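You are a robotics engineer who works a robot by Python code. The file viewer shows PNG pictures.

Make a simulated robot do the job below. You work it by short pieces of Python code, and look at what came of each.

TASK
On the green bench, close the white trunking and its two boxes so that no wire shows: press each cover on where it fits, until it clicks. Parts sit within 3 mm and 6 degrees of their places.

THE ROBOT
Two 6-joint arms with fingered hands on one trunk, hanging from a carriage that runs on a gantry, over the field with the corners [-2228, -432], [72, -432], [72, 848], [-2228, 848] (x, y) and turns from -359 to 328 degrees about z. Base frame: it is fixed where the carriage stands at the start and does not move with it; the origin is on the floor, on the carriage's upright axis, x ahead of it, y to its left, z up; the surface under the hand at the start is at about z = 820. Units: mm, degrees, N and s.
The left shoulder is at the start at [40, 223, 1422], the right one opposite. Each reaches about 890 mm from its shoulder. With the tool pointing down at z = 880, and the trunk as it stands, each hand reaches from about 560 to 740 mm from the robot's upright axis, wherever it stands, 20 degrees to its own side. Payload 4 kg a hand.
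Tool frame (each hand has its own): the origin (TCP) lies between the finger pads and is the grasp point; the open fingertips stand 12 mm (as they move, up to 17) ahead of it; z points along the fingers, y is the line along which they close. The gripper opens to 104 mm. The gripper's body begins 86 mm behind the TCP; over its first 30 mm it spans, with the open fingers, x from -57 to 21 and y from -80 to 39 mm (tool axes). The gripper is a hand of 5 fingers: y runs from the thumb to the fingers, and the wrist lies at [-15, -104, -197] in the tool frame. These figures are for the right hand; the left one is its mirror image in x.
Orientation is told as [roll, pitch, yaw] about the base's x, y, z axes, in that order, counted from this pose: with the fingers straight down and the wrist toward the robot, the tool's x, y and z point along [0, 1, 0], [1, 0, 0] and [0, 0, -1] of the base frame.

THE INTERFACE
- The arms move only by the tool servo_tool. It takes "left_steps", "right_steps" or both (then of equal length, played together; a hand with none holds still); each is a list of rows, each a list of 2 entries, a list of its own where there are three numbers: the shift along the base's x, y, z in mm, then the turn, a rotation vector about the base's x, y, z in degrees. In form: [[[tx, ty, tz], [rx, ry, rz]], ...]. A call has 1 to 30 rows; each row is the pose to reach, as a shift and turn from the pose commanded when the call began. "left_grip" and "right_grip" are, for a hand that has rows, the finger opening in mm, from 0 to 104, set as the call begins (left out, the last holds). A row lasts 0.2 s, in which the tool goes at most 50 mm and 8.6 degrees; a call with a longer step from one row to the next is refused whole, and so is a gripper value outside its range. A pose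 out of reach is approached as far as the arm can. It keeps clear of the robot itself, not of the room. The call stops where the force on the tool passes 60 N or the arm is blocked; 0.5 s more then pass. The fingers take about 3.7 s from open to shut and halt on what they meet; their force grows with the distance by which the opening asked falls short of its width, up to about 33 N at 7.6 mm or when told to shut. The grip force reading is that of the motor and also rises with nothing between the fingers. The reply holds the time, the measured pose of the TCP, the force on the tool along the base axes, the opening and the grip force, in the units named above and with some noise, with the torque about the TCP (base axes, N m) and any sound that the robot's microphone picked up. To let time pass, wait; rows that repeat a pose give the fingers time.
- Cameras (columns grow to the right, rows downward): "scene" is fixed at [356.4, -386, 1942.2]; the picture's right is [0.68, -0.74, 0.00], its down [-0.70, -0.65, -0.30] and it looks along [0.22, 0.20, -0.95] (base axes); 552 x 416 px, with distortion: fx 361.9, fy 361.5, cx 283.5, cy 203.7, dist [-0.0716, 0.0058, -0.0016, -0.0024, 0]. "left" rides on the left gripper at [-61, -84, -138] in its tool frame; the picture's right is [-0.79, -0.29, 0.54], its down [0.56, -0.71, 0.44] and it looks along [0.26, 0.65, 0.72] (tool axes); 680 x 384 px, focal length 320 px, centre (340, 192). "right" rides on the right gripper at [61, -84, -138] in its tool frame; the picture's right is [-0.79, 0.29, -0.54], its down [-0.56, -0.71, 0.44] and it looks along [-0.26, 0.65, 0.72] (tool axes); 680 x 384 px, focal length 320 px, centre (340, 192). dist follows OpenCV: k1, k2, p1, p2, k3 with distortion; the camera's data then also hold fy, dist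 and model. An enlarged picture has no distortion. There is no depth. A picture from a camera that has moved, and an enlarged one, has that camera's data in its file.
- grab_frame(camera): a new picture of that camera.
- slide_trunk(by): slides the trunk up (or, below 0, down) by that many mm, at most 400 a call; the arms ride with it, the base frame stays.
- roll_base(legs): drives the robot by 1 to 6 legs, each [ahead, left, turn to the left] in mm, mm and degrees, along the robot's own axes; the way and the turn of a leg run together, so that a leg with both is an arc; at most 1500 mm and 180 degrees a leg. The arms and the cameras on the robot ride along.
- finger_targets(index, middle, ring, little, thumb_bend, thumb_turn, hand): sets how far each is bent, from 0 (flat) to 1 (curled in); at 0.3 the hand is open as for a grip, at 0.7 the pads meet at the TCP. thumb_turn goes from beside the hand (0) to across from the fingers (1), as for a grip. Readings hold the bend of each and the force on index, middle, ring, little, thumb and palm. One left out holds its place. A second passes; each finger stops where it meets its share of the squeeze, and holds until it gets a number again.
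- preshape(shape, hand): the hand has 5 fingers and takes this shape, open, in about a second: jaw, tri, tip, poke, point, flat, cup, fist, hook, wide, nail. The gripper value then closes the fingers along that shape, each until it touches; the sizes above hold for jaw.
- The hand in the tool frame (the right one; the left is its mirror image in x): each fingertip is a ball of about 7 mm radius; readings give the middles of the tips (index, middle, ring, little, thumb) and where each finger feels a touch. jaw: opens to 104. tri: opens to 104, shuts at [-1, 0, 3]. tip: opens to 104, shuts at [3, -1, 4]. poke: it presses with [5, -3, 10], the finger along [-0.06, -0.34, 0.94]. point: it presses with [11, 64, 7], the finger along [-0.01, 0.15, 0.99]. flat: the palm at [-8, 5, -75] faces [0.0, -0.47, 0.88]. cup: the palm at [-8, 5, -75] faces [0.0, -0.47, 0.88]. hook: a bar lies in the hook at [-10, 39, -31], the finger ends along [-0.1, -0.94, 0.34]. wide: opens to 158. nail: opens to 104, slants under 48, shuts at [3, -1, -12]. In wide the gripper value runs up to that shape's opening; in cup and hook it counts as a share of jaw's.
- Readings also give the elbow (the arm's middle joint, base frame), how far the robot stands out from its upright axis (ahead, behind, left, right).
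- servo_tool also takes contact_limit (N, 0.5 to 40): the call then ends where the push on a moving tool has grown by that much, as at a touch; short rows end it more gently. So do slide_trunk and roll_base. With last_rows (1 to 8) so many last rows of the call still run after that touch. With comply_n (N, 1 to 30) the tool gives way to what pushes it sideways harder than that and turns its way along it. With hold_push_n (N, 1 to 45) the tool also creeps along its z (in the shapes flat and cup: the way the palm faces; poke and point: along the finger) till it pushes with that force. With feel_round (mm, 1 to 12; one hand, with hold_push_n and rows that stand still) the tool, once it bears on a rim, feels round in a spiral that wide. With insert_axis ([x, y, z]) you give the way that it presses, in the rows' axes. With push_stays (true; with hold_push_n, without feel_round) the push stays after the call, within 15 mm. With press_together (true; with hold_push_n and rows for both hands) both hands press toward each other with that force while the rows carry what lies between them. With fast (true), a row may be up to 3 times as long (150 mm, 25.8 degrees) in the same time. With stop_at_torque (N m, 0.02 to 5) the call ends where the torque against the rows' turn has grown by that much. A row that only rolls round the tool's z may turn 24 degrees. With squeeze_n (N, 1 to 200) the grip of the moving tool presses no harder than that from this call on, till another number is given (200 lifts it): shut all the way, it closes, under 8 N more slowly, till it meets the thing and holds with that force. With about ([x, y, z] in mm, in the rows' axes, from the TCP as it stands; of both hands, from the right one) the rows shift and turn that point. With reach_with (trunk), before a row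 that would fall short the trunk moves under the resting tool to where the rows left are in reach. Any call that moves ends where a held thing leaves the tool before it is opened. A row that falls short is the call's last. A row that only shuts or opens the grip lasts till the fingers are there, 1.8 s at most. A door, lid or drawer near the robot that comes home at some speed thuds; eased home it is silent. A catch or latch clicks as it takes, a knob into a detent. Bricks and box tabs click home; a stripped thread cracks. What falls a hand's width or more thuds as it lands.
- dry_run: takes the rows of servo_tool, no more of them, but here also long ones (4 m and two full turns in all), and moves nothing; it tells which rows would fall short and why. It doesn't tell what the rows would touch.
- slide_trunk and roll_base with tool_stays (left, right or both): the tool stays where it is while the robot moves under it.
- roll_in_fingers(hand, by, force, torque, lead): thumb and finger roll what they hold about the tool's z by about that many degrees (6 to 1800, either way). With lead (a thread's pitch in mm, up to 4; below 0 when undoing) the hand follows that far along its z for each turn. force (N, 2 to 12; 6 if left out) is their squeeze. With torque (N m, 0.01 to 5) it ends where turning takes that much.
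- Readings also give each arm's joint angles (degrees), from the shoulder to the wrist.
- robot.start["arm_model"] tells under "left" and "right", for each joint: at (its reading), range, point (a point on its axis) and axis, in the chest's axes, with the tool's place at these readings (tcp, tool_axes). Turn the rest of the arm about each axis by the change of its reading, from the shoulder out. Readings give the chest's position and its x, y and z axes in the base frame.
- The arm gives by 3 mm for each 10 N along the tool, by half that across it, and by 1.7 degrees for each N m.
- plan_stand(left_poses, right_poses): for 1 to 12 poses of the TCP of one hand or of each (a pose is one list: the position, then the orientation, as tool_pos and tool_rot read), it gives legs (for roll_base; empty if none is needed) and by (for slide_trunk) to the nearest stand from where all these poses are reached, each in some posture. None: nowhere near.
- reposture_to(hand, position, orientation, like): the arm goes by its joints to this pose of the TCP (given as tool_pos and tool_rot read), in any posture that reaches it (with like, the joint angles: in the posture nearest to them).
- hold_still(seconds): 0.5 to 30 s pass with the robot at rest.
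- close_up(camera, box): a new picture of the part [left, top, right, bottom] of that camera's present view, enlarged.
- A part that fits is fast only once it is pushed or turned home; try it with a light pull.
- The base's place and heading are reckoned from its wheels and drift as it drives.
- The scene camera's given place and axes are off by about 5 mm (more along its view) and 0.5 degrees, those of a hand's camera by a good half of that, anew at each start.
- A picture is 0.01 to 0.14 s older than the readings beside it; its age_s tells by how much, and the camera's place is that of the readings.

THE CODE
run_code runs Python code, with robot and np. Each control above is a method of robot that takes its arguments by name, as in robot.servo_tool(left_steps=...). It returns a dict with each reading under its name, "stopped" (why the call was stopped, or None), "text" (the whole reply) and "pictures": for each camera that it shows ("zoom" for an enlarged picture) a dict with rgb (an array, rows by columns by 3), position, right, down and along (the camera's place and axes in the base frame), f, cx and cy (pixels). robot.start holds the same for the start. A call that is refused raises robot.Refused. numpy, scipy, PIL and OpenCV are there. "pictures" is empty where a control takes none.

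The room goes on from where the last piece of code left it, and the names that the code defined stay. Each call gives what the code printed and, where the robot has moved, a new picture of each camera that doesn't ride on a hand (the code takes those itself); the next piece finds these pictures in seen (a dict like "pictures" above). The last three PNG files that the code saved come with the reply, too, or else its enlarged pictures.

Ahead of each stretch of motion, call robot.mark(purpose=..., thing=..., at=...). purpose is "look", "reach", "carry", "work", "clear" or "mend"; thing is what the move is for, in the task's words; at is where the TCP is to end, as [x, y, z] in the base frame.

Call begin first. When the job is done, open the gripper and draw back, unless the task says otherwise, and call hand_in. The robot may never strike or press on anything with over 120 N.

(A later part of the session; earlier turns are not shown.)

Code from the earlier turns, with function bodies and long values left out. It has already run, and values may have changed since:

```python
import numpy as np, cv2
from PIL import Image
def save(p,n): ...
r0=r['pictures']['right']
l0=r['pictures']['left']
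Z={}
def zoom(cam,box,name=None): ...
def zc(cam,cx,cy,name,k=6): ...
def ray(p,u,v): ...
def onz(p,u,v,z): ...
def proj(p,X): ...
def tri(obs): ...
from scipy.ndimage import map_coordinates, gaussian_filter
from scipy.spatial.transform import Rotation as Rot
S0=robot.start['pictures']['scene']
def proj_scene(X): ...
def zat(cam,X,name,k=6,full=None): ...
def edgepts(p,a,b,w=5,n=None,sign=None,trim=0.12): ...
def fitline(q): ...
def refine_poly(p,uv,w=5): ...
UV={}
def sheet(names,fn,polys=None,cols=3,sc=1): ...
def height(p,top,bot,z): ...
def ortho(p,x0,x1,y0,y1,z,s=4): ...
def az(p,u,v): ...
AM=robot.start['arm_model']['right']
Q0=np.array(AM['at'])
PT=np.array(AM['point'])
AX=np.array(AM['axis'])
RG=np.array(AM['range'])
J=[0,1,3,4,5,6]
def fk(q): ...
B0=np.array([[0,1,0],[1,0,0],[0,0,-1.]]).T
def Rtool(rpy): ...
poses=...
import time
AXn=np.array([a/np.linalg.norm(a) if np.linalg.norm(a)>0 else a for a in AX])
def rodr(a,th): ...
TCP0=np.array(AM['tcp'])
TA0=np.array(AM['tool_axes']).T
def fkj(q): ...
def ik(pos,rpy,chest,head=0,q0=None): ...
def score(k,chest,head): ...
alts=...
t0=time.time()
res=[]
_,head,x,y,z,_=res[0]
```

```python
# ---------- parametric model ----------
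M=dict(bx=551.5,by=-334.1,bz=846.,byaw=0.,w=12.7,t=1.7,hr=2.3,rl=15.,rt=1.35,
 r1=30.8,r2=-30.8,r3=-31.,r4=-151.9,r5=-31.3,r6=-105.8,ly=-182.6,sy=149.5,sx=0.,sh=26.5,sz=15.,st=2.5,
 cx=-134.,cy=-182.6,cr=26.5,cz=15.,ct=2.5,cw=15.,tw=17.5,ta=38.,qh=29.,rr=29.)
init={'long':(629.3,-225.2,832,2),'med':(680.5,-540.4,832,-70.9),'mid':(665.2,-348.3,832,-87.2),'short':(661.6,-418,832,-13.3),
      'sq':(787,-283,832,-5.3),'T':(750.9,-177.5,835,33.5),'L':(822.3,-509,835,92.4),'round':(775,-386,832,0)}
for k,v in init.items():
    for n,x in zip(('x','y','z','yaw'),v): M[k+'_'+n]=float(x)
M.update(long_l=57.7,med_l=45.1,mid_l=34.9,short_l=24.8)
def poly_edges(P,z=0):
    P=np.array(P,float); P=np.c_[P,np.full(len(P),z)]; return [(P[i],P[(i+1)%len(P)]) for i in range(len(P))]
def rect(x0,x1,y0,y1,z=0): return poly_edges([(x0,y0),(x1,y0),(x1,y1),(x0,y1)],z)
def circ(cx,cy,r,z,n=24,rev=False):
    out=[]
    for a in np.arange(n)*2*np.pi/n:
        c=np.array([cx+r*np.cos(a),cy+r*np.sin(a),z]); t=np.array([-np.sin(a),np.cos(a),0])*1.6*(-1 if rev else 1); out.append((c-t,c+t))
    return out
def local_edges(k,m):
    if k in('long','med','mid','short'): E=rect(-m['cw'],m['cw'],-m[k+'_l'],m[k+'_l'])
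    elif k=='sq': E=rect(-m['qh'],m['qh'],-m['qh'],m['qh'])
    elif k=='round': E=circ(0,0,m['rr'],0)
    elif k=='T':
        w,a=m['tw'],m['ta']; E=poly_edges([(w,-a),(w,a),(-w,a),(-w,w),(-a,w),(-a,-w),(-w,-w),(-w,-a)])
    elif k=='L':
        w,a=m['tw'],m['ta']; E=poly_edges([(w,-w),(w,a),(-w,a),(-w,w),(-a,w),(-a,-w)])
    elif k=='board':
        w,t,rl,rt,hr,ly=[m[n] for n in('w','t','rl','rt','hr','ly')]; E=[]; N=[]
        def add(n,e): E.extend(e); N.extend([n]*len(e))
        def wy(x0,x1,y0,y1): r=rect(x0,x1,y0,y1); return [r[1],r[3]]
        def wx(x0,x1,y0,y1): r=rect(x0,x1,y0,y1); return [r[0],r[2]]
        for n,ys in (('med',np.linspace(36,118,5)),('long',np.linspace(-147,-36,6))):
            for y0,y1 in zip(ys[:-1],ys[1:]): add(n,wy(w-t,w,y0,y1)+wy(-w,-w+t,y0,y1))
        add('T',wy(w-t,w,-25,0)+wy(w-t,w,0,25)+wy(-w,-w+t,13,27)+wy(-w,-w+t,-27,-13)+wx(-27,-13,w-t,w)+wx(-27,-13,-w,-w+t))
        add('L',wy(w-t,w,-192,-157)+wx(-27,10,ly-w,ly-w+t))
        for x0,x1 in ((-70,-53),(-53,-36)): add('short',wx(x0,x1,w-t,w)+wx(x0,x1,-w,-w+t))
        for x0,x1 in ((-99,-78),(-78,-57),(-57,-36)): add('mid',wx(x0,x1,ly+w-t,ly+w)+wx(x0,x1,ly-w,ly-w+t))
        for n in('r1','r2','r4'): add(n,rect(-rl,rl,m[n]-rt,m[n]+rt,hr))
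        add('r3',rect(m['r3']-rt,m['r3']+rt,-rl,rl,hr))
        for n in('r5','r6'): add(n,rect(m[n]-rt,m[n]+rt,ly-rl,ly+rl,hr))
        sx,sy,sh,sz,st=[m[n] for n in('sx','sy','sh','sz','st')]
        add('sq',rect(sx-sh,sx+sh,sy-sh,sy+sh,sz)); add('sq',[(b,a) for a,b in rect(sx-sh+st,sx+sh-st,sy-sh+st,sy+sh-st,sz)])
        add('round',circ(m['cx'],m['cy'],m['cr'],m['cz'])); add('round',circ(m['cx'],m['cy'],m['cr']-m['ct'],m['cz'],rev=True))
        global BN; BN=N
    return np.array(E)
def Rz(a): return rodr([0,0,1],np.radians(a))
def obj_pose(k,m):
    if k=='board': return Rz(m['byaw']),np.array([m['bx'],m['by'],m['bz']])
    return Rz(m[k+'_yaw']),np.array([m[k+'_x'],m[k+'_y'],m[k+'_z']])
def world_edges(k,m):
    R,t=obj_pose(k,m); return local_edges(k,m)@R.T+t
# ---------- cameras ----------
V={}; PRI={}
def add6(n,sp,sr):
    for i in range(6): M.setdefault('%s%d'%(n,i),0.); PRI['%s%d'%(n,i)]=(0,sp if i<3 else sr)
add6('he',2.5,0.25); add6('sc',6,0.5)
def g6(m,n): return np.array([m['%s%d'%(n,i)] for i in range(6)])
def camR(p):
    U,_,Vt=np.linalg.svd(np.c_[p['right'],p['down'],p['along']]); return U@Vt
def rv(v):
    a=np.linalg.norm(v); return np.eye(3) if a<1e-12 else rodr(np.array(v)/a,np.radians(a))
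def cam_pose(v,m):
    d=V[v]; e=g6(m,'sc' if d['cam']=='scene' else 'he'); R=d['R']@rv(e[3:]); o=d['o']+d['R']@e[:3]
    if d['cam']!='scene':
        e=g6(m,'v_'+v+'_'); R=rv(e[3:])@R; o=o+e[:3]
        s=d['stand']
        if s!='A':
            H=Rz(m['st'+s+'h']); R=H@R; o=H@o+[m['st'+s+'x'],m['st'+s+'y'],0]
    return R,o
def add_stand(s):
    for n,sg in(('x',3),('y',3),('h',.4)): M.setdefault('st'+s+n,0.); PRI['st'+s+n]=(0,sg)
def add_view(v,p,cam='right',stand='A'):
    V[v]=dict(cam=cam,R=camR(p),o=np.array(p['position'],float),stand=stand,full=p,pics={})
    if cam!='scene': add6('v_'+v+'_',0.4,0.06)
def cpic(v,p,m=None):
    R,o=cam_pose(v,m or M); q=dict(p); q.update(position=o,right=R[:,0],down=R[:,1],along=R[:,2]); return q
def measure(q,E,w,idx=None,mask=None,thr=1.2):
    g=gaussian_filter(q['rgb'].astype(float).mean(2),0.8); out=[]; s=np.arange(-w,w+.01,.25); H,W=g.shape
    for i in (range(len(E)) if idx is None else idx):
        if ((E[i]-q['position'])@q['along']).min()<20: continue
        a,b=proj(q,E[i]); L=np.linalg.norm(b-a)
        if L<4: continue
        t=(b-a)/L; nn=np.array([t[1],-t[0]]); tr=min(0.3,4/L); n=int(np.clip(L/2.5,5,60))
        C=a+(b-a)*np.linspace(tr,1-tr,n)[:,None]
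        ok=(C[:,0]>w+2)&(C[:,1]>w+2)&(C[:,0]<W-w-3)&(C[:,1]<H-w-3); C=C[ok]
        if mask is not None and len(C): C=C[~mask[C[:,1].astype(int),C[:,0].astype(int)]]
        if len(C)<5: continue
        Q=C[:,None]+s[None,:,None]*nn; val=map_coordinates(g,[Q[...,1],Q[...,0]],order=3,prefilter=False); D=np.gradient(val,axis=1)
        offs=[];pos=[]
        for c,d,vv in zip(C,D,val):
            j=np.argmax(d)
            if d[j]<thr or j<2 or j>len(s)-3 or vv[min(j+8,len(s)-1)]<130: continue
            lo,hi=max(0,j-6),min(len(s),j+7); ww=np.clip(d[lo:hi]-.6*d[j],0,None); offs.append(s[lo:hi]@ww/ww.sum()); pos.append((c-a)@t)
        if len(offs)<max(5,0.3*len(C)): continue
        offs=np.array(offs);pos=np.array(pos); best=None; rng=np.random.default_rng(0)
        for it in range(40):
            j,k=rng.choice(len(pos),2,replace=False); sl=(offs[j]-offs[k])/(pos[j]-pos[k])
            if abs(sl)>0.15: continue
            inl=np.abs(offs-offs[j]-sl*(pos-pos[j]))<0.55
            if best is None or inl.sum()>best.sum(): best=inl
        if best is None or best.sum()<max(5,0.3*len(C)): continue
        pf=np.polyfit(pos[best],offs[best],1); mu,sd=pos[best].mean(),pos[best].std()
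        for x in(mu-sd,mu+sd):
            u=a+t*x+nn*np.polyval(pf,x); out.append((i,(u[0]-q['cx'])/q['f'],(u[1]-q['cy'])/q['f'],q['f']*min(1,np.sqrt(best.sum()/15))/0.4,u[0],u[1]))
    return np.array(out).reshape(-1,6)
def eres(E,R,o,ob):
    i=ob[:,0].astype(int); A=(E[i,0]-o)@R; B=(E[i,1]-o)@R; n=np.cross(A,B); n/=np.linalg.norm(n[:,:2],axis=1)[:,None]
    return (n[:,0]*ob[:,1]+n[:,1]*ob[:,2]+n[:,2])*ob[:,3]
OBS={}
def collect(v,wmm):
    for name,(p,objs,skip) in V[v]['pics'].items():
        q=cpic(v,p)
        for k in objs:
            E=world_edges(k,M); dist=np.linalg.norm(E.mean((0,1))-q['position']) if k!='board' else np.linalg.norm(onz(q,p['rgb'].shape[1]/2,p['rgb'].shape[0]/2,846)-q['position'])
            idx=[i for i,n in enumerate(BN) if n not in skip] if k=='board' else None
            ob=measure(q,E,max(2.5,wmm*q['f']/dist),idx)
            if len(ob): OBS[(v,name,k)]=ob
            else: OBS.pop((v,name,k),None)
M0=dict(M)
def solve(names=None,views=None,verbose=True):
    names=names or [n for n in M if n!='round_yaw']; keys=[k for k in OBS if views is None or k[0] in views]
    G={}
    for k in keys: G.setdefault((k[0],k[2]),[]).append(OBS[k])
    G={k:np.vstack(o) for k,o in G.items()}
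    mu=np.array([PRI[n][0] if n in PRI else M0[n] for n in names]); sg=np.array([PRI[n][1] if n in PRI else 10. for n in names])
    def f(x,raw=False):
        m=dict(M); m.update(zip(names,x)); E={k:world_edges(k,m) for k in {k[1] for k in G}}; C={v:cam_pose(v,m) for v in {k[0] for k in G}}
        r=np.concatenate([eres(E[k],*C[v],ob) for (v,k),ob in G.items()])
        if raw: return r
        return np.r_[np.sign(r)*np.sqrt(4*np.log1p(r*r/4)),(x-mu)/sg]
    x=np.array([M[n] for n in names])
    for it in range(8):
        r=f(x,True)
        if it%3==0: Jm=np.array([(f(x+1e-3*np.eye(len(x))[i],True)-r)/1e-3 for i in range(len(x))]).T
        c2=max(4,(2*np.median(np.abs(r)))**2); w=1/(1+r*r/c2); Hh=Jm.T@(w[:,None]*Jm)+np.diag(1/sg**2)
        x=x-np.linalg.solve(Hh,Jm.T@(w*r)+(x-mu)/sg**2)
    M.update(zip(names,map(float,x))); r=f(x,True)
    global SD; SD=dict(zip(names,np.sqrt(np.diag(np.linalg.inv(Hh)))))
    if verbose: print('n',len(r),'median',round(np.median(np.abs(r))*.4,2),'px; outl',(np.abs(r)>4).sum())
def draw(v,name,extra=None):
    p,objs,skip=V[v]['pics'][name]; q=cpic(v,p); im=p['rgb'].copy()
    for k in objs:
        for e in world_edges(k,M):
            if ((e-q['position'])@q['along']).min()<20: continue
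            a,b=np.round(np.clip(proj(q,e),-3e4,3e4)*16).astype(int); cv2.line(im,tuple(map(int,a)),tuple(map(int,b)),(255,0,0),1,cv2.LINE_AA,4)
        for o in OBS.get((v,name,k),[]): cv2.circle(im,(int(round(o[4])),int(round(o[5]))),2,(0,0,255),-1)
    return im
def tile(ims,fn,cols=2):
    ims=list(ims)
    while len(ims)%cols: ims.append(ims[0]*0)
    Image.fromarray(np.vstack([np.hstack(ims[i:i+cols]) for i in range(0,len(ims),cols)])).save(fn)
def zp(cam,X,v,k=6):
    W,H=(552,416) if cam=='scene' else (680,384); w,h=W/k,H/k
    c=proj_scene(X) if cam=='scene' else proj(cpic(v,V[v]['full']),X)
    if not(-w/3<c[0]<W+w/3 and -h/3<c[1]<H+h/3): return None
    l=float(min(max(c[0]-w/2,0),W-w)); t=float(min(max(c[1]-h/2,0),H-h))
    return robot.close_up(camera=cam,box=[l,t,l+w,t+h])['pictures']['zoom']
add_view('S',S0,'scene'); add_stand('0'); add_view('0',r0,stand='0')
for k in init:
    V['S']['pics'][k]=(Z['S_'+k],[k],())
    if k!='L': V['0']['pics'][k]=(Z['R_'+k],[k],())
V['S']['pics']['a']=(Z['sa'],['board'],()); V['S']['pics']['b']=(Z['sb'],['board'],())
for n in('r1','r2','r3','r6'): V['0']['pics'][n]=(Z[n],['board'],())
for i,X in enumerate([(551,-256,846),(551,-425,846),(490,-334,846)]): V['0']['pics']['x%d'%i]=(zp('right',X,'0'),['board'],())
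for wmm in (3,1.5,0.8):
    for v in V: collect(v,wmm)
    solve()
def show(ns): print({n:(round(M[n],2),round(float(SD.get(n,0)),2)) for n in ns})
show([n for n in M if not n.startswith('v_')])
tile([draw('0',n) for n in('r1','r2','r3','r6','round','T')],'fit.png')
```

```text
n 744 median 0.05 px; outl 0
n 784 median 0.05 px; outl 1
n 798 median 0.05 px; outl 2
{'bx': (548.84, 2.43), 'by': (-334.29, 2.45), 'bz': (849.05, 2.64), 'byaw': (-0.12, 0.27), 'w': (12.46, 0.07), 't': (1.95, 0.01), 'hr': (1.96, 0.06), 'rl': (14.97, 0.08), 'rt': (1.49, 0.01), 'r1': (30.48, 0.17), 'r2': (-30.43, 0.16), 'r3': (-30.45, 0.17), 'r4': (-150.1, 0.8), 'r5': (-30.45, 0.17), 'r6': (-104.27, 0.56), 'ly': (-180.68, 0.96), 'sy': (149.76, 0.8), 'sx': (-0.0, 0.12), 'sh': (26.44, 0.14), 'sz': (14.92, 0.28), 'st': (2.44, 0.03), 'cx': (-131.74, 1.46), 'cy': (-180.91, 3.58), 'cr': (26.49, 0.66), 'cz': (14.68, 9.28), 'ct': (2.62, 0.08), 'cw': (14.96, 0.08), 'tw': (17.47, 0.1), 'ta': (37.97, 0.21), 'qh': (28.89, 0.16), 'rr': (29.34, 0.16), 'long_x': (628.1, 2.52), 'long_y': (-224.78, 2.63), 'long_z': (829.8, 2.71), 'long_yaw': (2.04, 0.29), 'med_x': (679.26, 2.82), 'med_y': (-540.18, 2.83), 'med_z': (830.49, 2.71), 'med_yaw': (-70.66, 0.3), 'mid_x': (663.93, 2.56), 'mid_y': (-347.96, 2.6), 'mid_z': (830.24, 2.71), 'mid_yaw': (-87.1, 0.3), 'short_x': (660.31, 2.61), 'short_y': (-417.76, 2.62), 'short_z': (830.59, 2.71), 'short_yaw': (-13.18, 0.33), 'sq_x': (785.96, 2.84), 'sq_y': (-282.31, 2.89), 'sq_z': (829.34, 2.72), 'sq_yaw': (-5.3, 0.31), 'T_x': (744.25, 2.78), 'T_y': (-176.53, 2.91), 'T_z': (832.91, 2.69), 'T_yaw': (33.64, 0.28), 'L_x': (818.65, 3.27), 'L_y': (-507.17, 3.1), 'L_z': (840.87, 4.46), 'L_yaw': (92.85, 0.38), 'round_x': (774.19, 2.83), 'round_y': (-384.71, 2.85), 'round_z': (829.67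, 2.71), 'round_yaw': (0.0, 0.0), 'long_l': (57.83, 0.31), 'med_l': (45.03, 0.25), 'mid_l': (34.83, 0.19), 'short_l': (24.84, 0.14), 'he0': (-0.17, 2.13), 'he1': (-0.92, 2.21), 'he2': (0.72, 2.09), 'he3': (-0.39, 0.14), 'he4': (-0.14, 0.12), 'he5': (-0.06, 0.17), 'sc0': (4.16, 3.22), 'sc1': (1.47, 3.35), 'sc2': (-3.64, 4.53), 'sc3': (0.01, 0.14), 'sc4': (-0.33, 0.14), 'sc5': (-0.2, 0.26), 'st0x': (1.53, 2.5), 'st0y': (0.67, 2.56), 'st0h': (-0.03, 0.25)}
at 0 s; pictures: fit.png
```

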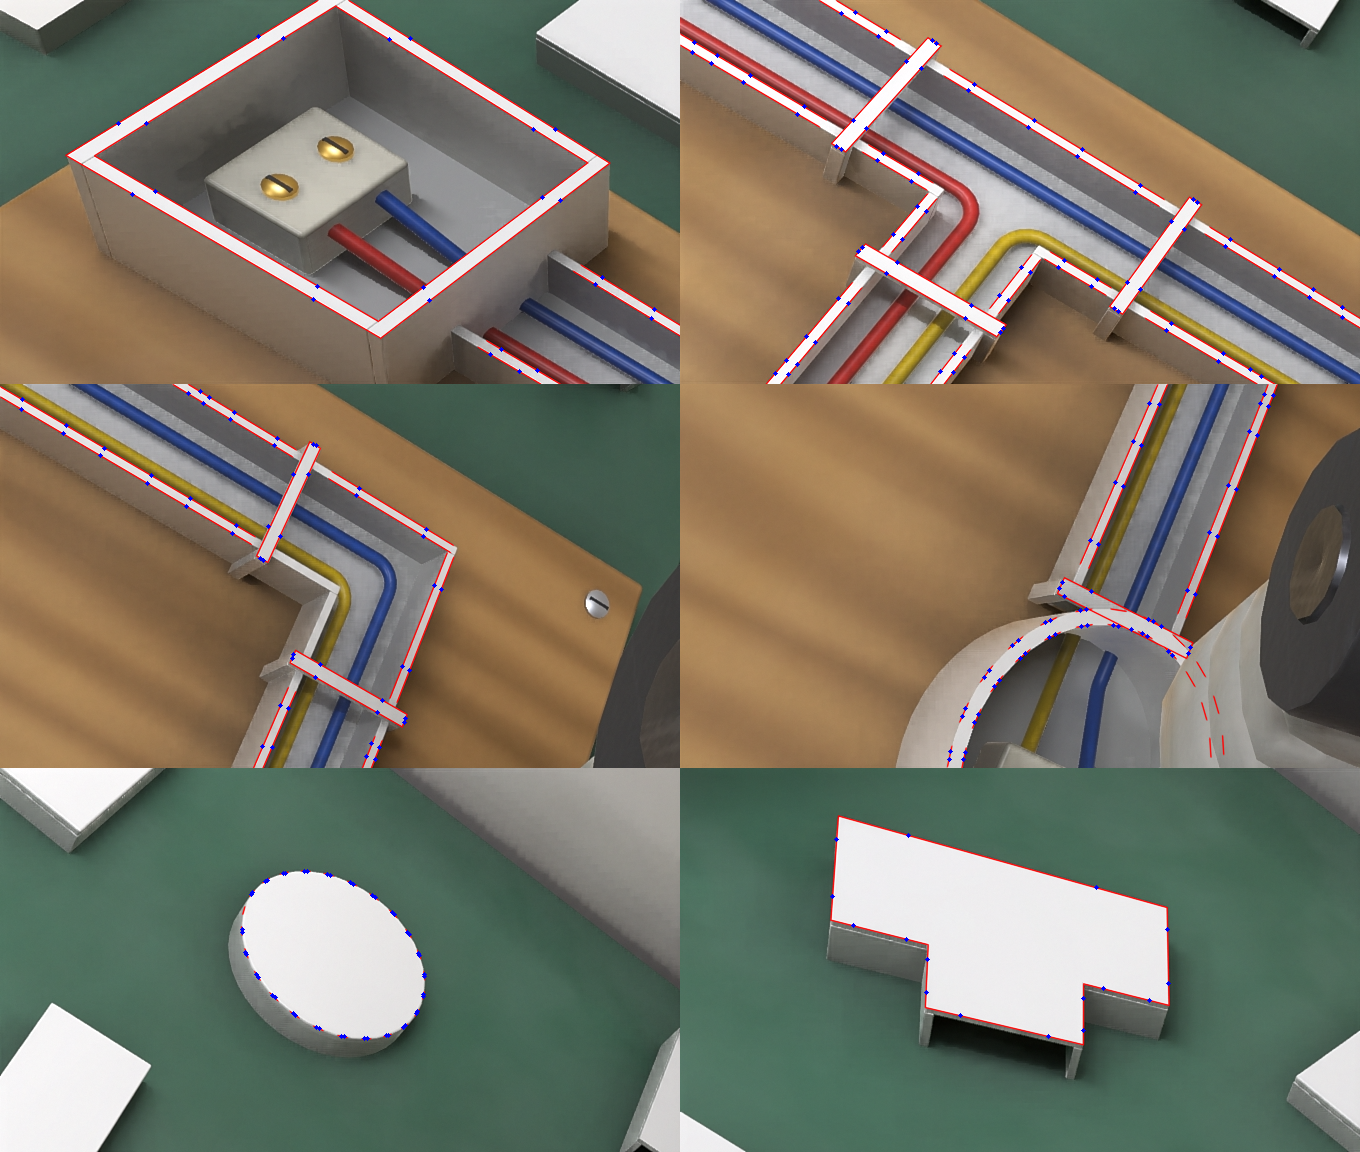

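```python
for n,v in dict(r1=30.5,r2=-30.5,r3=-30.5,r5=-30.5,hr=2,sz=15,cz=15,sx=0).items(): PRI[n]=(v,0.03)
PRI['L_z']=(832.7,1.0)
LOG=[]; last=robot.start
def rec(r,pr=True):
    global last; last=r; LOG.append({k:v for k,v in r.items() if k not in('pictures',)})
    if pr:
        print('t',r['t'],'pos',np.array(r['right_tool_pos']),'rot',np.array(r['right_tool_rot']),'F',np.array(r['right_wrist_force']),'T',list(map(float,r['right_wrist_torque'])),'open',r['right_opening'],'gf',r['right_grasp_force'],'ff',np.array(r['right_finger forces']),'stop',r['stopped'])
        for k in r:
            if k not in robot.start: print('   ',k,r[k])
    return r
def cur(): return np.array(last['right_tool_pos'],float),np.array(last['right_tool_rot'],float)
def rows_path(wps,rpy=None,speed=38,turn=7.5,frac=(0,1),smooth=True):
    p0,r0_=cur(); W=np.array([p0]+[np.array(w,float) for w in wps])
    if smooth:
        for it in range(3):
            if len(W)<3: break
            N=[W[0]]
            for i in range(1,len(W)-1):
                for j in(-1,1):
                    d=W[i+j]-W[i]; L=np.linalg.norm(d); N.append(W[i]+d*min(.25,18/max(L,1e-6)))
            W=np.array(N+[W[-1]])
    s=np.r_[0,np.cumsum(np.linalg.norm(np.diff(W,axis=0),axis=1))]
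    w=np.zeros(3) if rpy is None else np.degrees(Rot.from_matrix(Rtool(rpy)@Rtool(r0_).T).as_rotvec())
    for n in range(2,31):
        u=np.arange(n+1)/n; u=0.5*u+0.5*(3*u*u-2*u**3)
        P=np.array([np.interp(u*s[-1],s,W[:,i]) for i in range(3)]).T-p0
        A=np.clip((u-frac[0])/(frac[1]-frac[0]),0,1)[:,None]*w
        if np.linalg.norm(np.diff(P,axis=0),axis=1).max()<=speed and np.linalg.norm(np.diff(A,axis=0),axis=1).max()<=turn: break
    return [[P[i].tolist(),A[i].tolist()] for i in range(1,n+1)]
def go(wps,rpy=None,grip=None,speed=38,turn=7.5,frac=(0,1),**kw):
    rows=rows_path(wps,rpy,speed,turn,frac)
    if grip is not None: kw['right_grip']=grip
    return rec(robot.servo_tool(right_steps=rows,**kw))
robot.mark(purpose='reach',thing='long straight cover',at=[628,-225,900])
go([(517,-289,1000)],[0,0,-10])
print(last['right_elbow'],last['stands out'])
rec(robot.roll_base(legs=[[53.6,-54.9,12]]))
print(last['text'])
```

```text
t 2.0 pos [ 515.7 -288.7 1001.1] rot [ 0.2  0.  -9.9] F [ 0.3 -1.2 -0.4] T [-0.02, -0.02, 0.01] open 103.8 gf 0.0 ff [0.1 0.  0.  0.  0.1 0. ] stop None
    right joints allow a turn about the tool's z of [50.0, -110.0]
[124.6, -224.0, 1087.9] [668.0, 94.0, 487.0, 362.0]
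t 3.4 pos [ 624.8 -224.7 1000.3] rot [0.1 0.  1.9] F [-0.2 -1.2  0.7] T [0.01, -0.01, 0.01] open 103.8 gf 0.2 ff [0.1 0.  0.  0.  0.1 0. ] stop None
t: 3.4
left_tool_pos: [550.6, 488.4, 1057.1]
left_tool_rot: [0.0, 0.0, 11.9]
left_wrist_force: [-0.3, 0.3, -0.3]
left_wrist_torque: [-0.01, 0.04, 0.03]
left_opening: 103.7
left_grasp_force: 0.1
left_shape: jaw
left_bend: [0.3, 0.3, 0.3, 0.3, 0.3, 0.98]
left_finger forces: [0.0, 0.1, 0.0, 0.0, 0.0, 0.1]
left_fingertips: [[-10.6, 58.5, 3.1], [9.7, 59.8, 3.4], [31.6, 58.6, 0.8], [54.9, 55.1, -17.6], [0.1, -58.9, 2.5]]
left_joint angles: [24.2, 24.6, 0.0, 90.7, 24.5, -77.9, 0.3]
left_elbow: [177.3, 352.4, 1150.2]
right_tool_pos: [624.8, -224.7, 1000.3]
right_tool_rot: [0.1, 0.0, 1.9]
right_wrist_force: [-0.2, -1.2, 0.7]
right_wrist_torque: [0.01, -0.01, 0.01]
right_opening: 103.8
right_grasp_force: 0.2
right_shape: jaw
right_bend: [0.3, 0.3, 0.3, 0.3, 0.3, 0.98]
right_finger forces: [0.1, 0.0, 0.0, 0.0, 0.1, 0.0]
right_fingertips: [[11.7, 57.1, 3.5], [-10.0, 58.7, 5.0], [-31.0, 59.7, -0.6], [-56.0, 55.4, -17.8], [0.6, -59.0, 1.7]]
right_joint angles: [8.7, 0.2, 0.0, 106.7, -5.9, -78.9, 9.3]
right_elbow: [222.7, -241.3, 1087.5]
trunk travel left (down, up): [-755.0, 45.0]
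robot x, y, heading: [58.6, -45.3, 11.6]
stands out: [668.0, 94.0, 487.0, 362.0]
chest position: [59.2, -48.6, 1422.4]
chest axes: [[0.9784, 0.2065, 0.0], [-0.2065, 0.9784, 0.0], [0.0, 0.0, 1.0]]
at 3 s; pictures: scene
```

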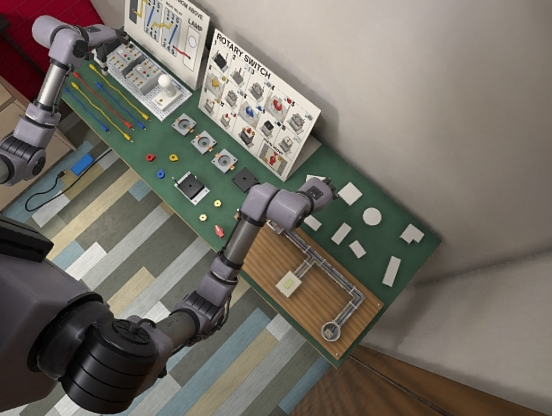

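```python
def bw(x,y,z=0):
    R,t=obj_pose('board',M); return R@np.array([x,y,z],float)+t
for i,X in enumerate([bw(-10,-140),bw(-100,-181)]): V['S']['pics']['x%d'%i]=(zp('scene',X,'S'),['board'],())
STAND='A'
def newview(v):
    p=robot.grab_frame(camera='right')['pictures']['right']; add_view(v,p,stand=STAND); V[v]['read']=LOG[-1]; return p
def shoot(v,name,X,objs,skip=(),k=6):
    p=zp('right',X,v,k)
    if p is not None: V[v]['pics'][name]=(p,objs,skip)
    return p
p1=newview('1')
shoot('1','long',obj_pose('long',M)[1],['long'],k=3); shoot('1','T',obj_pose('T',M)[1],['T'],k=4); shoot('1','sq',obj_pose('sq',M)[1],['sq'],k=4); shoot('1','box',bw(0,150,15),['board'],k=3)
rec(robot.preshape(shape='tri',hand='right')); print(last['right_fingertips'])
rec(robot.slide_trunk(by=-62))
p2=newview('2')
tile([p1['rgb'],p2['rgb']],'v.png',1)
for v in '012':
    d=V[v]; rd=d.get('read',robot.start); R=Rtool(rd['right_tool_rot']); print(R.T@(d['o']-rd['right_tool_pos']),(R.T@d['R']).round(4).tolist())
```

```text
t 4.3 pos [ 625.1 -224.8 1000.4] rot [0.1 0.  1.9] F [-0.1  0.3  0.7] T [0.01, -0.04, 0.0] open 103.9 gf 0.0 ff [0.  0.  0.  0.1 0.  0. ] stop None
[[11.7, 57.1, 3.5], [-10.0, 58.7, 5.0], [-25.9, -7.2, -50.2], [-42.0, -11.8, -55.7], [0.6, -59.0, 1.7]]
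t 5.6 pos [ 623.1 -225.3  939.5] rot [ 0.1 -0.1  1.9] F [ 0.3 -0.3  0.6] T [0.03, 0.0, 0.02] open 103.9 gf 0.0 ff [0.  0.  0.1 0.1 0.  0. ] stop None
[  60.9  -85.4 -138.8] [[-0.789, -0.5578, -0.2576], [0.2874, -0.7056, 0.6478], [-0.5431, 0.4371, 0.717]]
[  61.9  -85.8 -137.6] [[-0.7885, -0.5582, -0.2581], [0.2882, -0.7062, 0.6467], [-0.5433, 0.4355, 0.7177]]
[  62.2  -82.7 -137.5] [[-0.7887, -0.559, -0.2559], [0.2898, -0.7052, 0.6471], [-0.5422, 0.4362, 0.7182]]
at 6 s; pictures: scene, v.png
```

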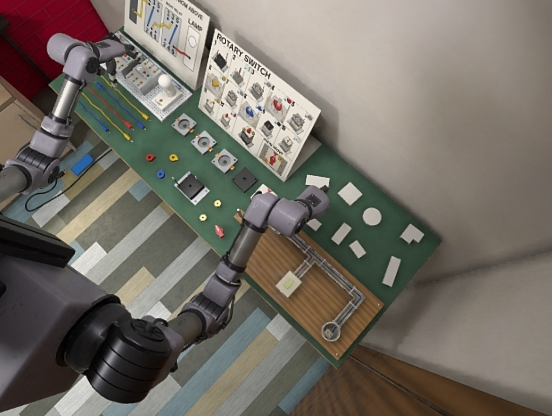

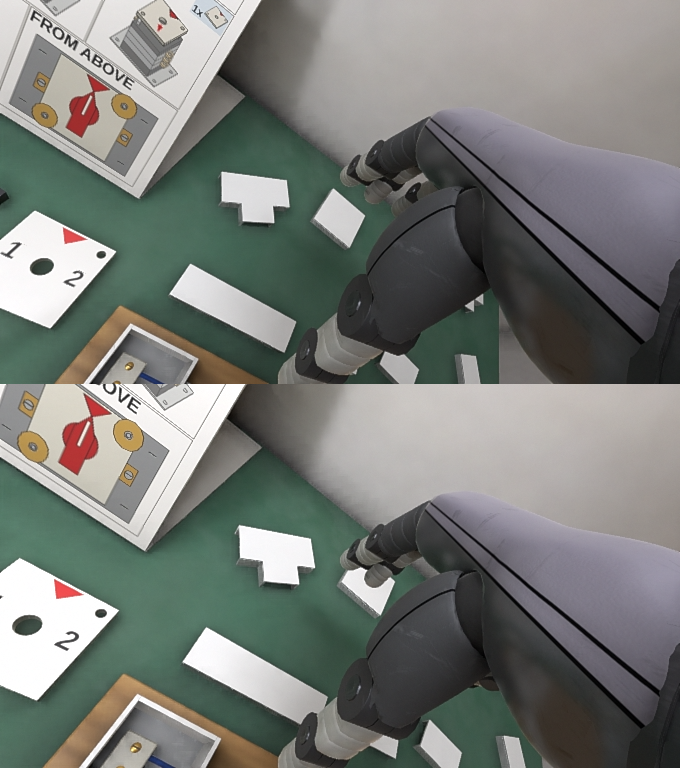

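```python
shoot('2','long',obj_pose('long',M)[1]+[0,10,0],['long'],k=3); shoot('2','T',obj_pose('T',M)[1],['T'],k=4); shoot('2','mid',obj_pose('mid',M)[1],['mid','short'],k=4); shoot('2','box',bw(10,150,15),['board'],k=3)
for wmm in (5,2,0.8):
    for v in '12': collect(v,wmm)
    collect('S',0.8)
    solve()
def show6(n): print(n,np.round(g6(M,n),2).tolist(),np.round([SD.get(n+str(i),0) for i in range(6)],2).tolist())
for n in ['he','sc']+['v_%s_'%v for v in '012']: show6(n)
show(['bx','by','bz','byaw','cx','cy','cr','ly','r4','r6','sy','long_x','long_y','long_z','long_yaw','st0x','st0y','st0h','cw','w'])
for v in '012': print(V[v]['o'])
for l in LOG: print(l['chest position'],l['right_tool_pos'],l['right_joint angles'])
```

```text
n 1186 median 0.06 px; outl 4
n 1186 median 0.06 px; outl 2
n 1188 median 0.06 px; outl 0
he [-0.22, -0.95, 1.33, -0.34, -0.11, -0.11] [1.84, 1.88, 1.82, 0.12, 0.1, 0.15]
sc [4.19, -0.49, -4.16, -0.16, -0.4, -0.23] [2.5, 2.28, 1.84, 0.08, 0.1, 0.19]
v_0_ [-0.01, 0.01, -0.34, 0.04, 0.07, -0.0] [0.4, 0.4, 0.29, 0.04, 0.04, 0.06]
v_1_ [0.34, -0.08, 0.16, -0.0, -0.04, 0.05] [0.3, 0.3, 0.28, 0.05, 0.04, 0.04]
v_2_ [-0.29, 0.08, 0.17, -0.03, -0.02, -0.05] [0.3, 0.3, 0.27, 0.04, 0.04, 0.04]
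{'bx': (547.36, 1.94), 'by': (-334.42, 1.92), 'bz': (847.59, 1.69), 'byaw': (-0.08, 0.2), 'cx': (-131.98, 0.09), 'cy': (-181.08, 0.13), 'cr': (26.51, 0.04), 'ly': (-180.98, 0.13), 'r4': (-150.4, 0.11), 'r6': (-104.45, 0.08), 'sy': (149.98, 0.11), 'long_x': (626.5, 1.92), 'long_y': (-224.76, 1.93), 'long_z': (828.52, 1.69), 'long_yaw': (2.07, 0.21), 'st0x': (-0.42, 0.97), 'st0y': (0.55, 1.0), 'st0h': (-0.04, 0.07), 'cw': (14.96, 0.02), 'w': (12.48, 0.01)}
[ 362.2 -371.4 1250.2]
[ 537.  -165.9 1138. ]
[ 538.2 -166.1 1077. ]
[0.7, -0.3, 1421.8] [515.7, -288.7, 1001.1] [8.6, 0.3, 0.0, 106.9, -5.7, -79.0, 9.4]
[59.2, -48.6, 1422.4] [624.8, -224.7, 1000.3] [8.7, 0.2, 0.0, 106.7, -5.9, -78.9, 9.3]
[59.5, -48.8, 1422.4] [625.1, -224.8, 1000.4] [8.7, 0.2, 0.0, 106.7, -5.9, -78.9, 9.3]
[59.2, -47.6, 1360.6] [623.1, -225.3, 939.5] [8.7, 0.2, 0.0, 106.7, -5.8, -78.9, 9.3]
at 6 s; pictures: 062_zoom.png, 063_zoom.png, 064_zoom.png
```

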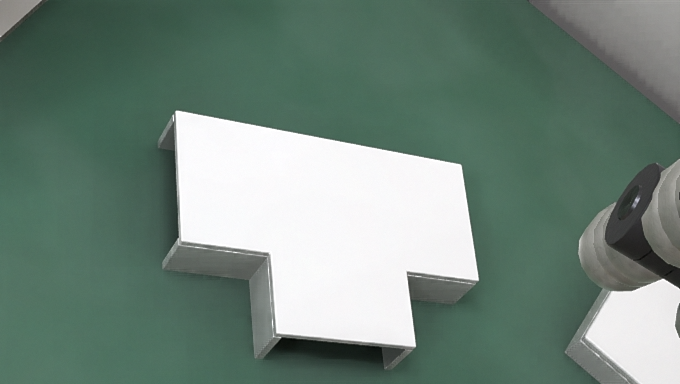

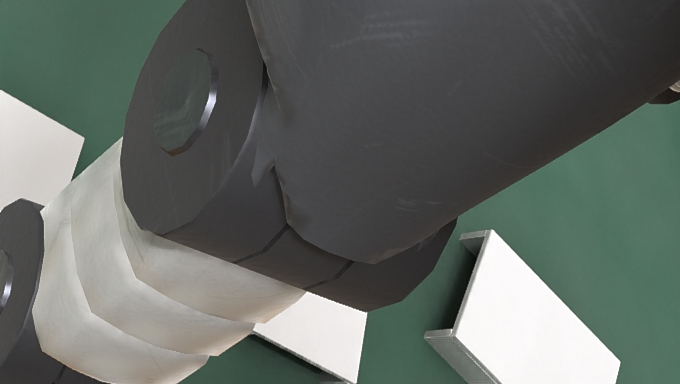

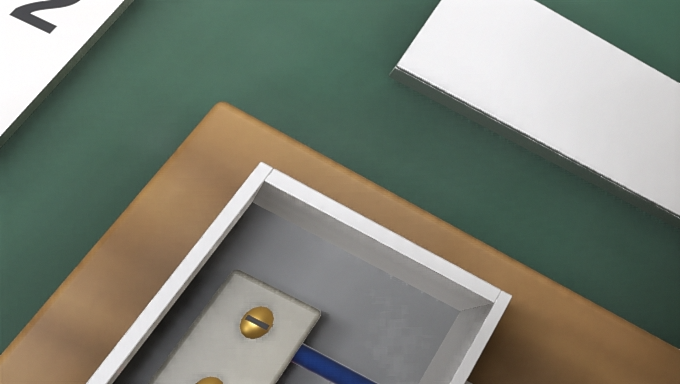

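```python
NOM=dict(r1=30.5,r2=-30.5,r3=-30.5,r5=-30.5,hr=2,sz=15,cz=15,sx=0,ly=-181,r4=-150.5,r6=-104.5,sy=150,cx=-132,cy=-181)
M.update(NOM)
for n in PRI:
    if n.startswith('v_') and n[-1] in '012': PRI[n]=(0,0.6)
def add_view(v,p,cam='right',stand='A'):
    V[v]=dict(cam=cam,R=camR(p),o=np.array(p['position'],float),stand=stand,full=p,pics={})
    if cam!='scene': add6('v_'+v+'_',0.7,0.08)
PRI['long_z']=(830,1.5)
def solve_all(): solve([n for n in M if n not in NOM and n!='round_yaw'])
solve_all(); show6('he'); show(['bx','by','bz','byaw','long_x','long_y','long_z','long_yaw','long_l','cw'])
c=obj_pose('long',M)[1]
robot.mark(purpose='reach',thing='long straight cover',at=[c[0],c[1],836])
go([(c[0],c[1],858)],[0,0,M['long_yaw']],grip=43,speed=9)
print(last['right_fingertips'])
p=newview('3'); shoot('3','a',c+[0,25,0],['long'],k=2.5); tile([p['rgb'],draw('3','a')],'v.png',1)
```

```text
n 1188 median 0.06 px; outl 3
he [0.24, -1.28, 0.81, -0.32, -0.1, -0.11] [1.72, 1.81, 1.58, 0.12, 0.1, 0.15]
{'bx': (547.56, 1.94), 'by': (-334.51, 1.92), 'bz': (848.33, 1.13), 'byaw': (-0.07, 0.2), 'long_x': (626.73, 1.92), 'long_y': (-224.83, 1.93), 'long_z': (829.28, 1.13), 'long_yaw': (2.08, 0.21), 'long_l': (57.9, 0.04), 'cw': (14.97, 0.02)}
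t 8.3 pos [ 628.6 -224.9  857.1] rot [0.1 0.  1.9] F [ 0.4  0.2 -0.2] T [-0.04, -0.01, 0.02] open 41.5 gf 0.1 ff [0.  0.  0.1 0.1 0.1 0. ] stop None
    right joints allow a turn about the tool's z of [160.0, -150.0]
[[8.4, 27.3, 4.3], [-9.8, 28.6, 3.2], [-25.6, -6.3, -54.1], [-41.5, -10.2, -61.7], [-0.6, -29.0, 2.9]]
at 8 s; pictures: scene, v.png
```

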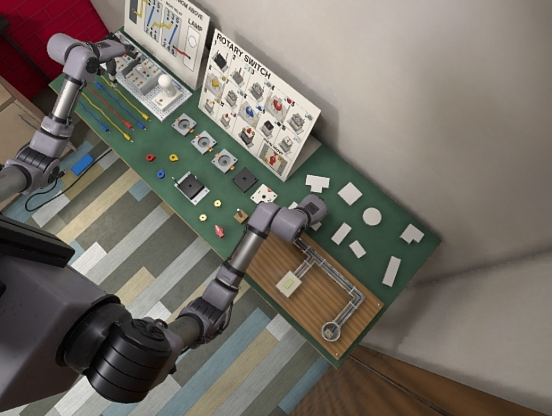

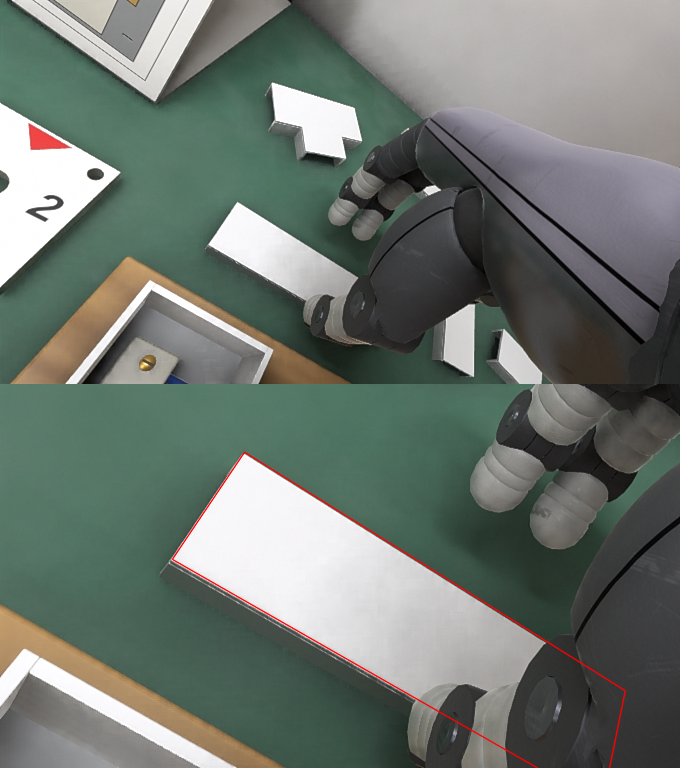

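```python
shoot('3','e',c+[0,50,0],['long'],k=4); shoot('3','T',obj_pose('T',M)[1],['T'],k=4); shoot('3','box',bw(20,150,15),['board'],k=3)
for wmm in (2,0.6): collect('3',wmm); solve_all()
for n in ['he']+['v_%s_'%v for v in '0123']: show6(n)
RTC=np.mean([Rtool(V[v].get('read',robot.start)['right_tool_rot']).T@V[v]['R'] for v in '0123'],0); U,_,Vt=np.linalg.svd(RTC); RTC=U@Vt
PTC=np.array([61.,-84,-138])
def cam_in_tool():
    e=g6(M,'he'); return RTC@rv(e[3:]),PTC+RTC@e[:3]
def tool_pose(v):
    R,o=cam_pose(v,M); Rc,pc=cam_in_tool(); Rt=R@Rc.T; return Rt,o-Rt@pc
def rpy_of(Rt): return Rot.from_matrix(Rt@B0.T).as_euler('xyz',degrees=True)
def tpic(p):
    R,o=cam_in_tool(); q=dict(p); q.update(position=o,right=R[:,0],down=R[:,1],along=R[:,2]); return q
Rt,pt=tool_pose('3'); print(pt,rpy_of(Rt),obj_pose('long',M)[1])
q=tpic(V['3']['full'])
for uv in [(318,317),(357,301)]:
    o,d=ray(q,*uv)
    print([o+d*(x-o[0])/d[0] for x in (8,12,16)])
pz=zoom('right',[290,180,400,350]); q=tpic(pz); im=pz['rgb'].copy()
for tp in last['right_fingertips']:
    u=proj(q,tp); rr=7*q['f']/((np.array(tp)-q['position'])@q['along']); cv2.circle(im,(int(u[0]*16),int(u[1]*16)),int(rr*16),(255,0,0),1,cv2.LINE_AA,4)
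Image.fromarray(cv2.resize(im,None,fx=2,fy=2)).save('v.png')
print('board edge',onz(cpic('3',V['3']['full']),130,257,833.5),onz(cpic('3',V['3']['full']),348,383,833.5))
```

```text
n 1228 median 0.06 px; outl 5
n 1228 median 0.06 px; outl 3
he [0.31, -1.34, 0.84, -0.32, -0.11, -0.12] [1.72, 1.81, 1.58, 0.11, 0.1, 0.15]
v_0_ [-0.02, 0.03, -0.46, 0.03, 0.06, -0.0] [0.59, 0.59, 0.33, 0.04, 0.04, 0.06]
v_1_ [0.3, -0.03, 0.23, 0.0, -0.03, 0.03] [0.38, 0.39, 0.35, 0.05, 0.04, 0.04]
v_2_ [-0.35, 0.12, 0.17, -0.03, -0.02, -0.07] [0.37, 0.37, 0.34, 0.04, 0.04, 0.04]
v_3_ [0.23, -0.14, 0.08, -0.02, 0.01, 0.06] [0.37, 0.38, 0.33, 0.05, 0.04, 0.04]
[ 627.6 -223.9  856.7] [0.1 0.  1.9] [ 626.7 -224.8  829.2]
[array([  8. , -38.8, -21.3]), array([ 12. , -42.1, -30.1]), array([ 16. , -45.3, -38.9])]
[array([  8. , -37.2, -47. ]), array([ 12. , -40.6, -53.9]), array([ 16. , -43.9, -60.7])]
board edge [ 585.2 -143.9  833.5] [ 584.6 -266.3  833.5]
at 8 s; pictures: v.png
```

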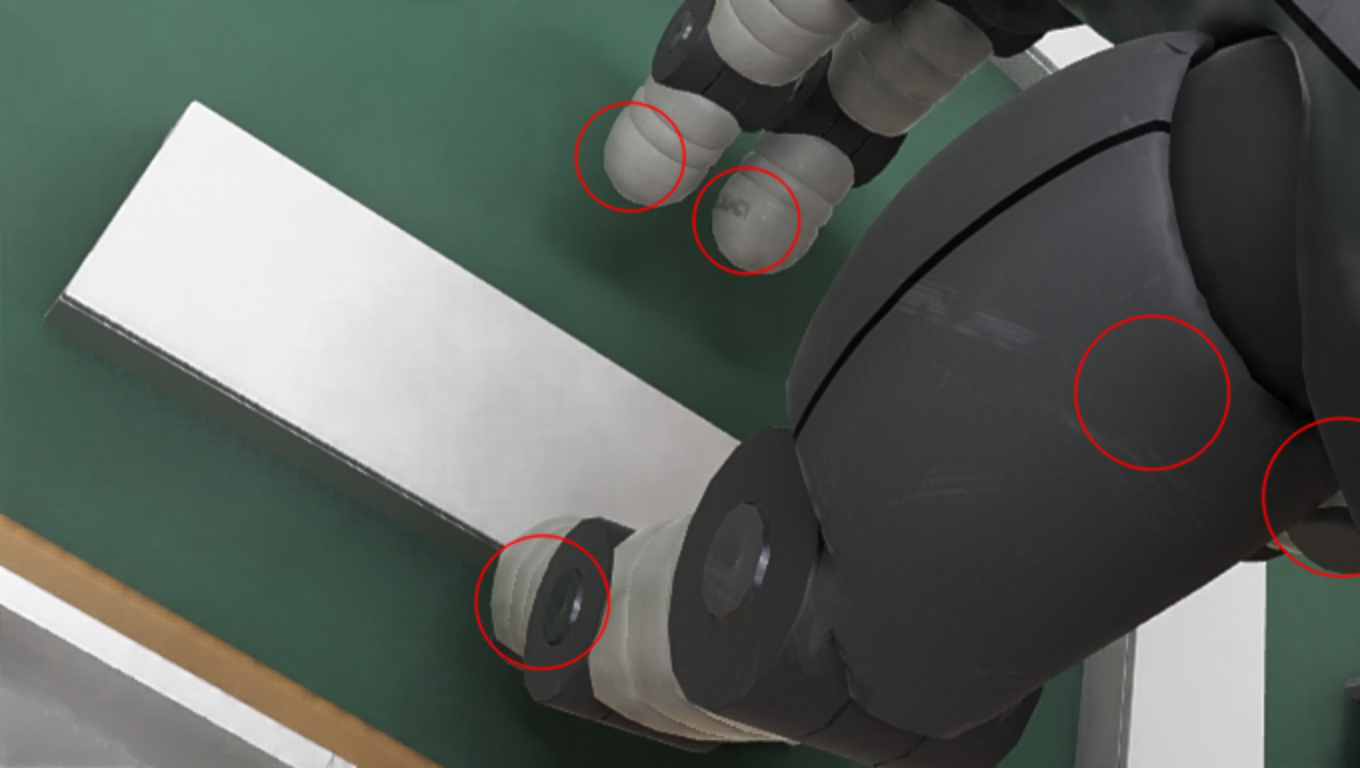

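```python
def line(d,w=(0,0,0),n=None,step=6,grip=None,hold=0,**kw):
    d=np.array(d,float); w=np.array(w,float); n=n or max(1,int(np.ceil(np.linalg.norm(d)/step)))
    rows=[[(d*i/n).tolist(),(w*i/n).tolist()] for i in range(1,n+1)]; rows+= [rows[-1]]*hold
    if grip is not None: kw['right_grip']=grip
    return rec(robot.servo_tool(right_steps=rows,**kw))
line(np.array([627.2,-227,829.5])-pt,step=3,contact_limit=3)
print(last['text'][-900:])
p=newview('4'); shoot('4','a',c+[0,25,0],['long'],k=2.5); shoot('4','T',obj_pose('T',M)[1],['T'],k=4); shoot('4','box',bw(20,150,15),['board'],k=2.5)
def solve_view(v,ws=(2.5,1,0.5)):
    for w in ws: collect(v,w); solve(['v_%s_%d'%(v,i) for i in range(6)],[v],verbose=(w==ws[-1]))
    Rt,pt=tool_pose(v); print('tool',np.round(pt,2).tolist(),np.round(rpy_of(Rt),2).tolist(),'corr',np.round(g6(M,'v_%s_'%v),2).tolist()); return Rt,pt
Rt,pt=solve_view('4'); tile([p['rgb'],draw('4','a')],'v.png',1)
```

```text
t 11.1 pos [ 627.8 -226.6  831.2] rot [0.1 0.  1.9] F [0.3 0.5 0.7] T [-0.01, 0.0, -0.04] open 42.7 gf 0.0 ff [0.  0.  0.1 0.  0.5 0. ] stop stopped in row 10 (right hand): the force on the tool changed by as much as was asked; the commanded pose now lies on the row's line, as far along as the tool got
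    right_touch [None, None, None, None, [4.7, -33.2, 11.6]]
    right joints allow a turn about the tool's z of [140.0, -130.0]
    stopped in row 10 (right hand) the force on the tool changed by as much as was asked; the commanded pose now lies on the row's line, as far along as the tool got
0.04]
right_opening: 42.7
right_grasp_force: 0.0
right_shape: tri
right_bend: [0.53, 0.53, 0.95, 0.96, 0.54, 1.0]
right_finger forces: [0.0, 0.0, 0.1, 0.0, 0.5, 0.0]
right_fingertips: [[7.4, 28.4, 3.5], [-9.8, 28.6, 3.2], [-25.6, -6.3, -54.1], [-41.5, -10.2, -61.7], [-0.4, -29.9, 3.5]]
right_touch: [-, -, -, -, [4.7, -33.2, 11.6]]
right_joint angles: [5.7, 0.6, 0.0, 90.0, -6.3, -59.3, 11.6]
right_elbow: [205.3, -247.8, 1021.7]
right joints allow a turn about the tool's z of: [140.0, -130.0]
trunk travel left (down, up): [-694.0, 106.0]
robot x, y, heading: [58.9, -45.5, 11.6]
stands out: [668.0, 94.0, 487.0, 358.0]
chest position: [59.1, -47.7, 1360.6]
chest axes: [[0.9784, 0.2069, 0.0], [-0.2069, 0.9784, 0.0], [0.0, 0.0, 1.0]]
stopped in row 10 (right hand): the force on the tool changed by as much as was asked; the commanded pose now lies on the row's line, as far along as the tool got
n 34 median 0.09 px; outl 0
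tool [627.28, -226.11, 831.93] [0.08, 0.02, 1.93] corr [0.53, -0.07, -0.04, -0.02, -0.03, -0.09]
at 11 s; pictures: scene, v.png
```

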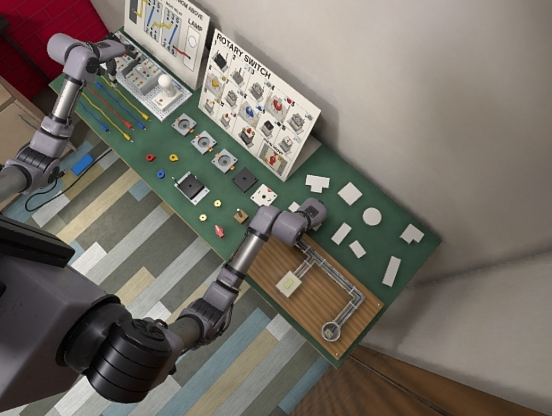

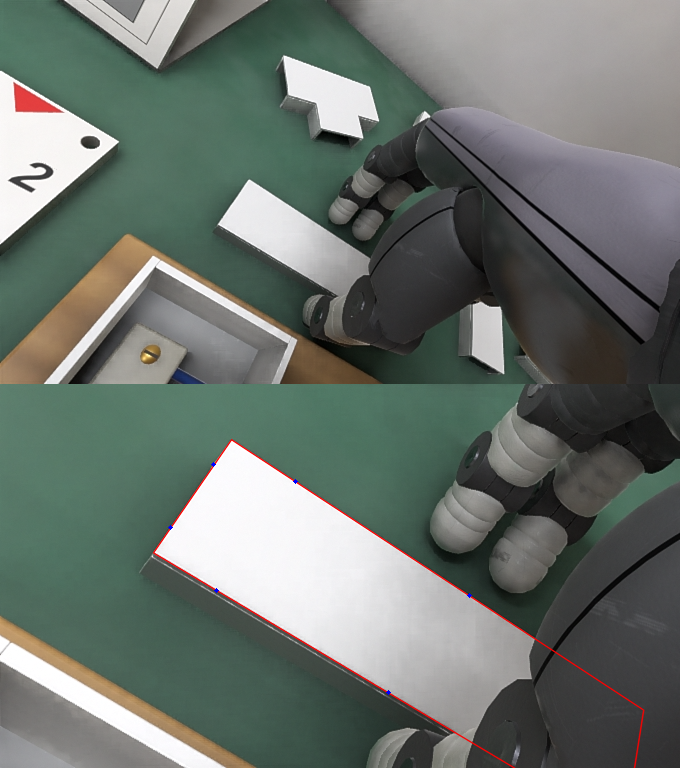

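```python
def rec(r,pr=True):
    global last; last=r; LOG.append({k:v for k,v in r.items() if k not in('pictures',)})
    if pr:
        print('t',r['t'],'pos',np.array(r['right_tool_pos']),'rot',np.array(r['right_tool_rot']),'F',np.array(r['right_wrist_force']),'T',list(map(float,r['right_wrist_torque'])),'open',r['right_opening'],'gf',r['right_grasp_force'],'ff',np.array(r['right_finger forces']),'stop',r['stopped'])
        for k in r:
            if k not in robot.start and not k.startswith('right joints allow') and not k.startswith('stopped'): print('   ',k,r[k])
    return r
line([0,0,0],n=2,grip=10,squeeze_n=12)
print(last['right_fingertips'])
p=newview('5'); shoot('5','a',c+[0,25,0],['long'],k=2.5); tile([p['rgb'],draw('5','a')],'v.png',1)
```

```text
t 12.6 pos [ 627.4 -227.1  831.2] rot [0.1 0.  1.9] F [0.2 0.9 0. ] T [0.03, -0.02, -0.07] open 25.4 gf 11.7 ff [ 6.9  5.4  0.   0.  11.9  0. ] stop None
    left_mean force [-0.22, 0.18, 0.02]
    right_mean force [-0.39, 0.19, 0.98]
    right_touch [[8.3, 15.3, 3.5], [-9.9, 13.7, 2.9], None, None, [0.3, -15.3, 2.7]]
[[6.4, 18.9, 4.0], [-9.9, 19.1, 4.0], [-25.9, -6.4, -61.8], [-42.8, -9.6, -67.2], [0.0, -21.7, 2.3]]
at 13 s; pictures: scene, v.png
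```

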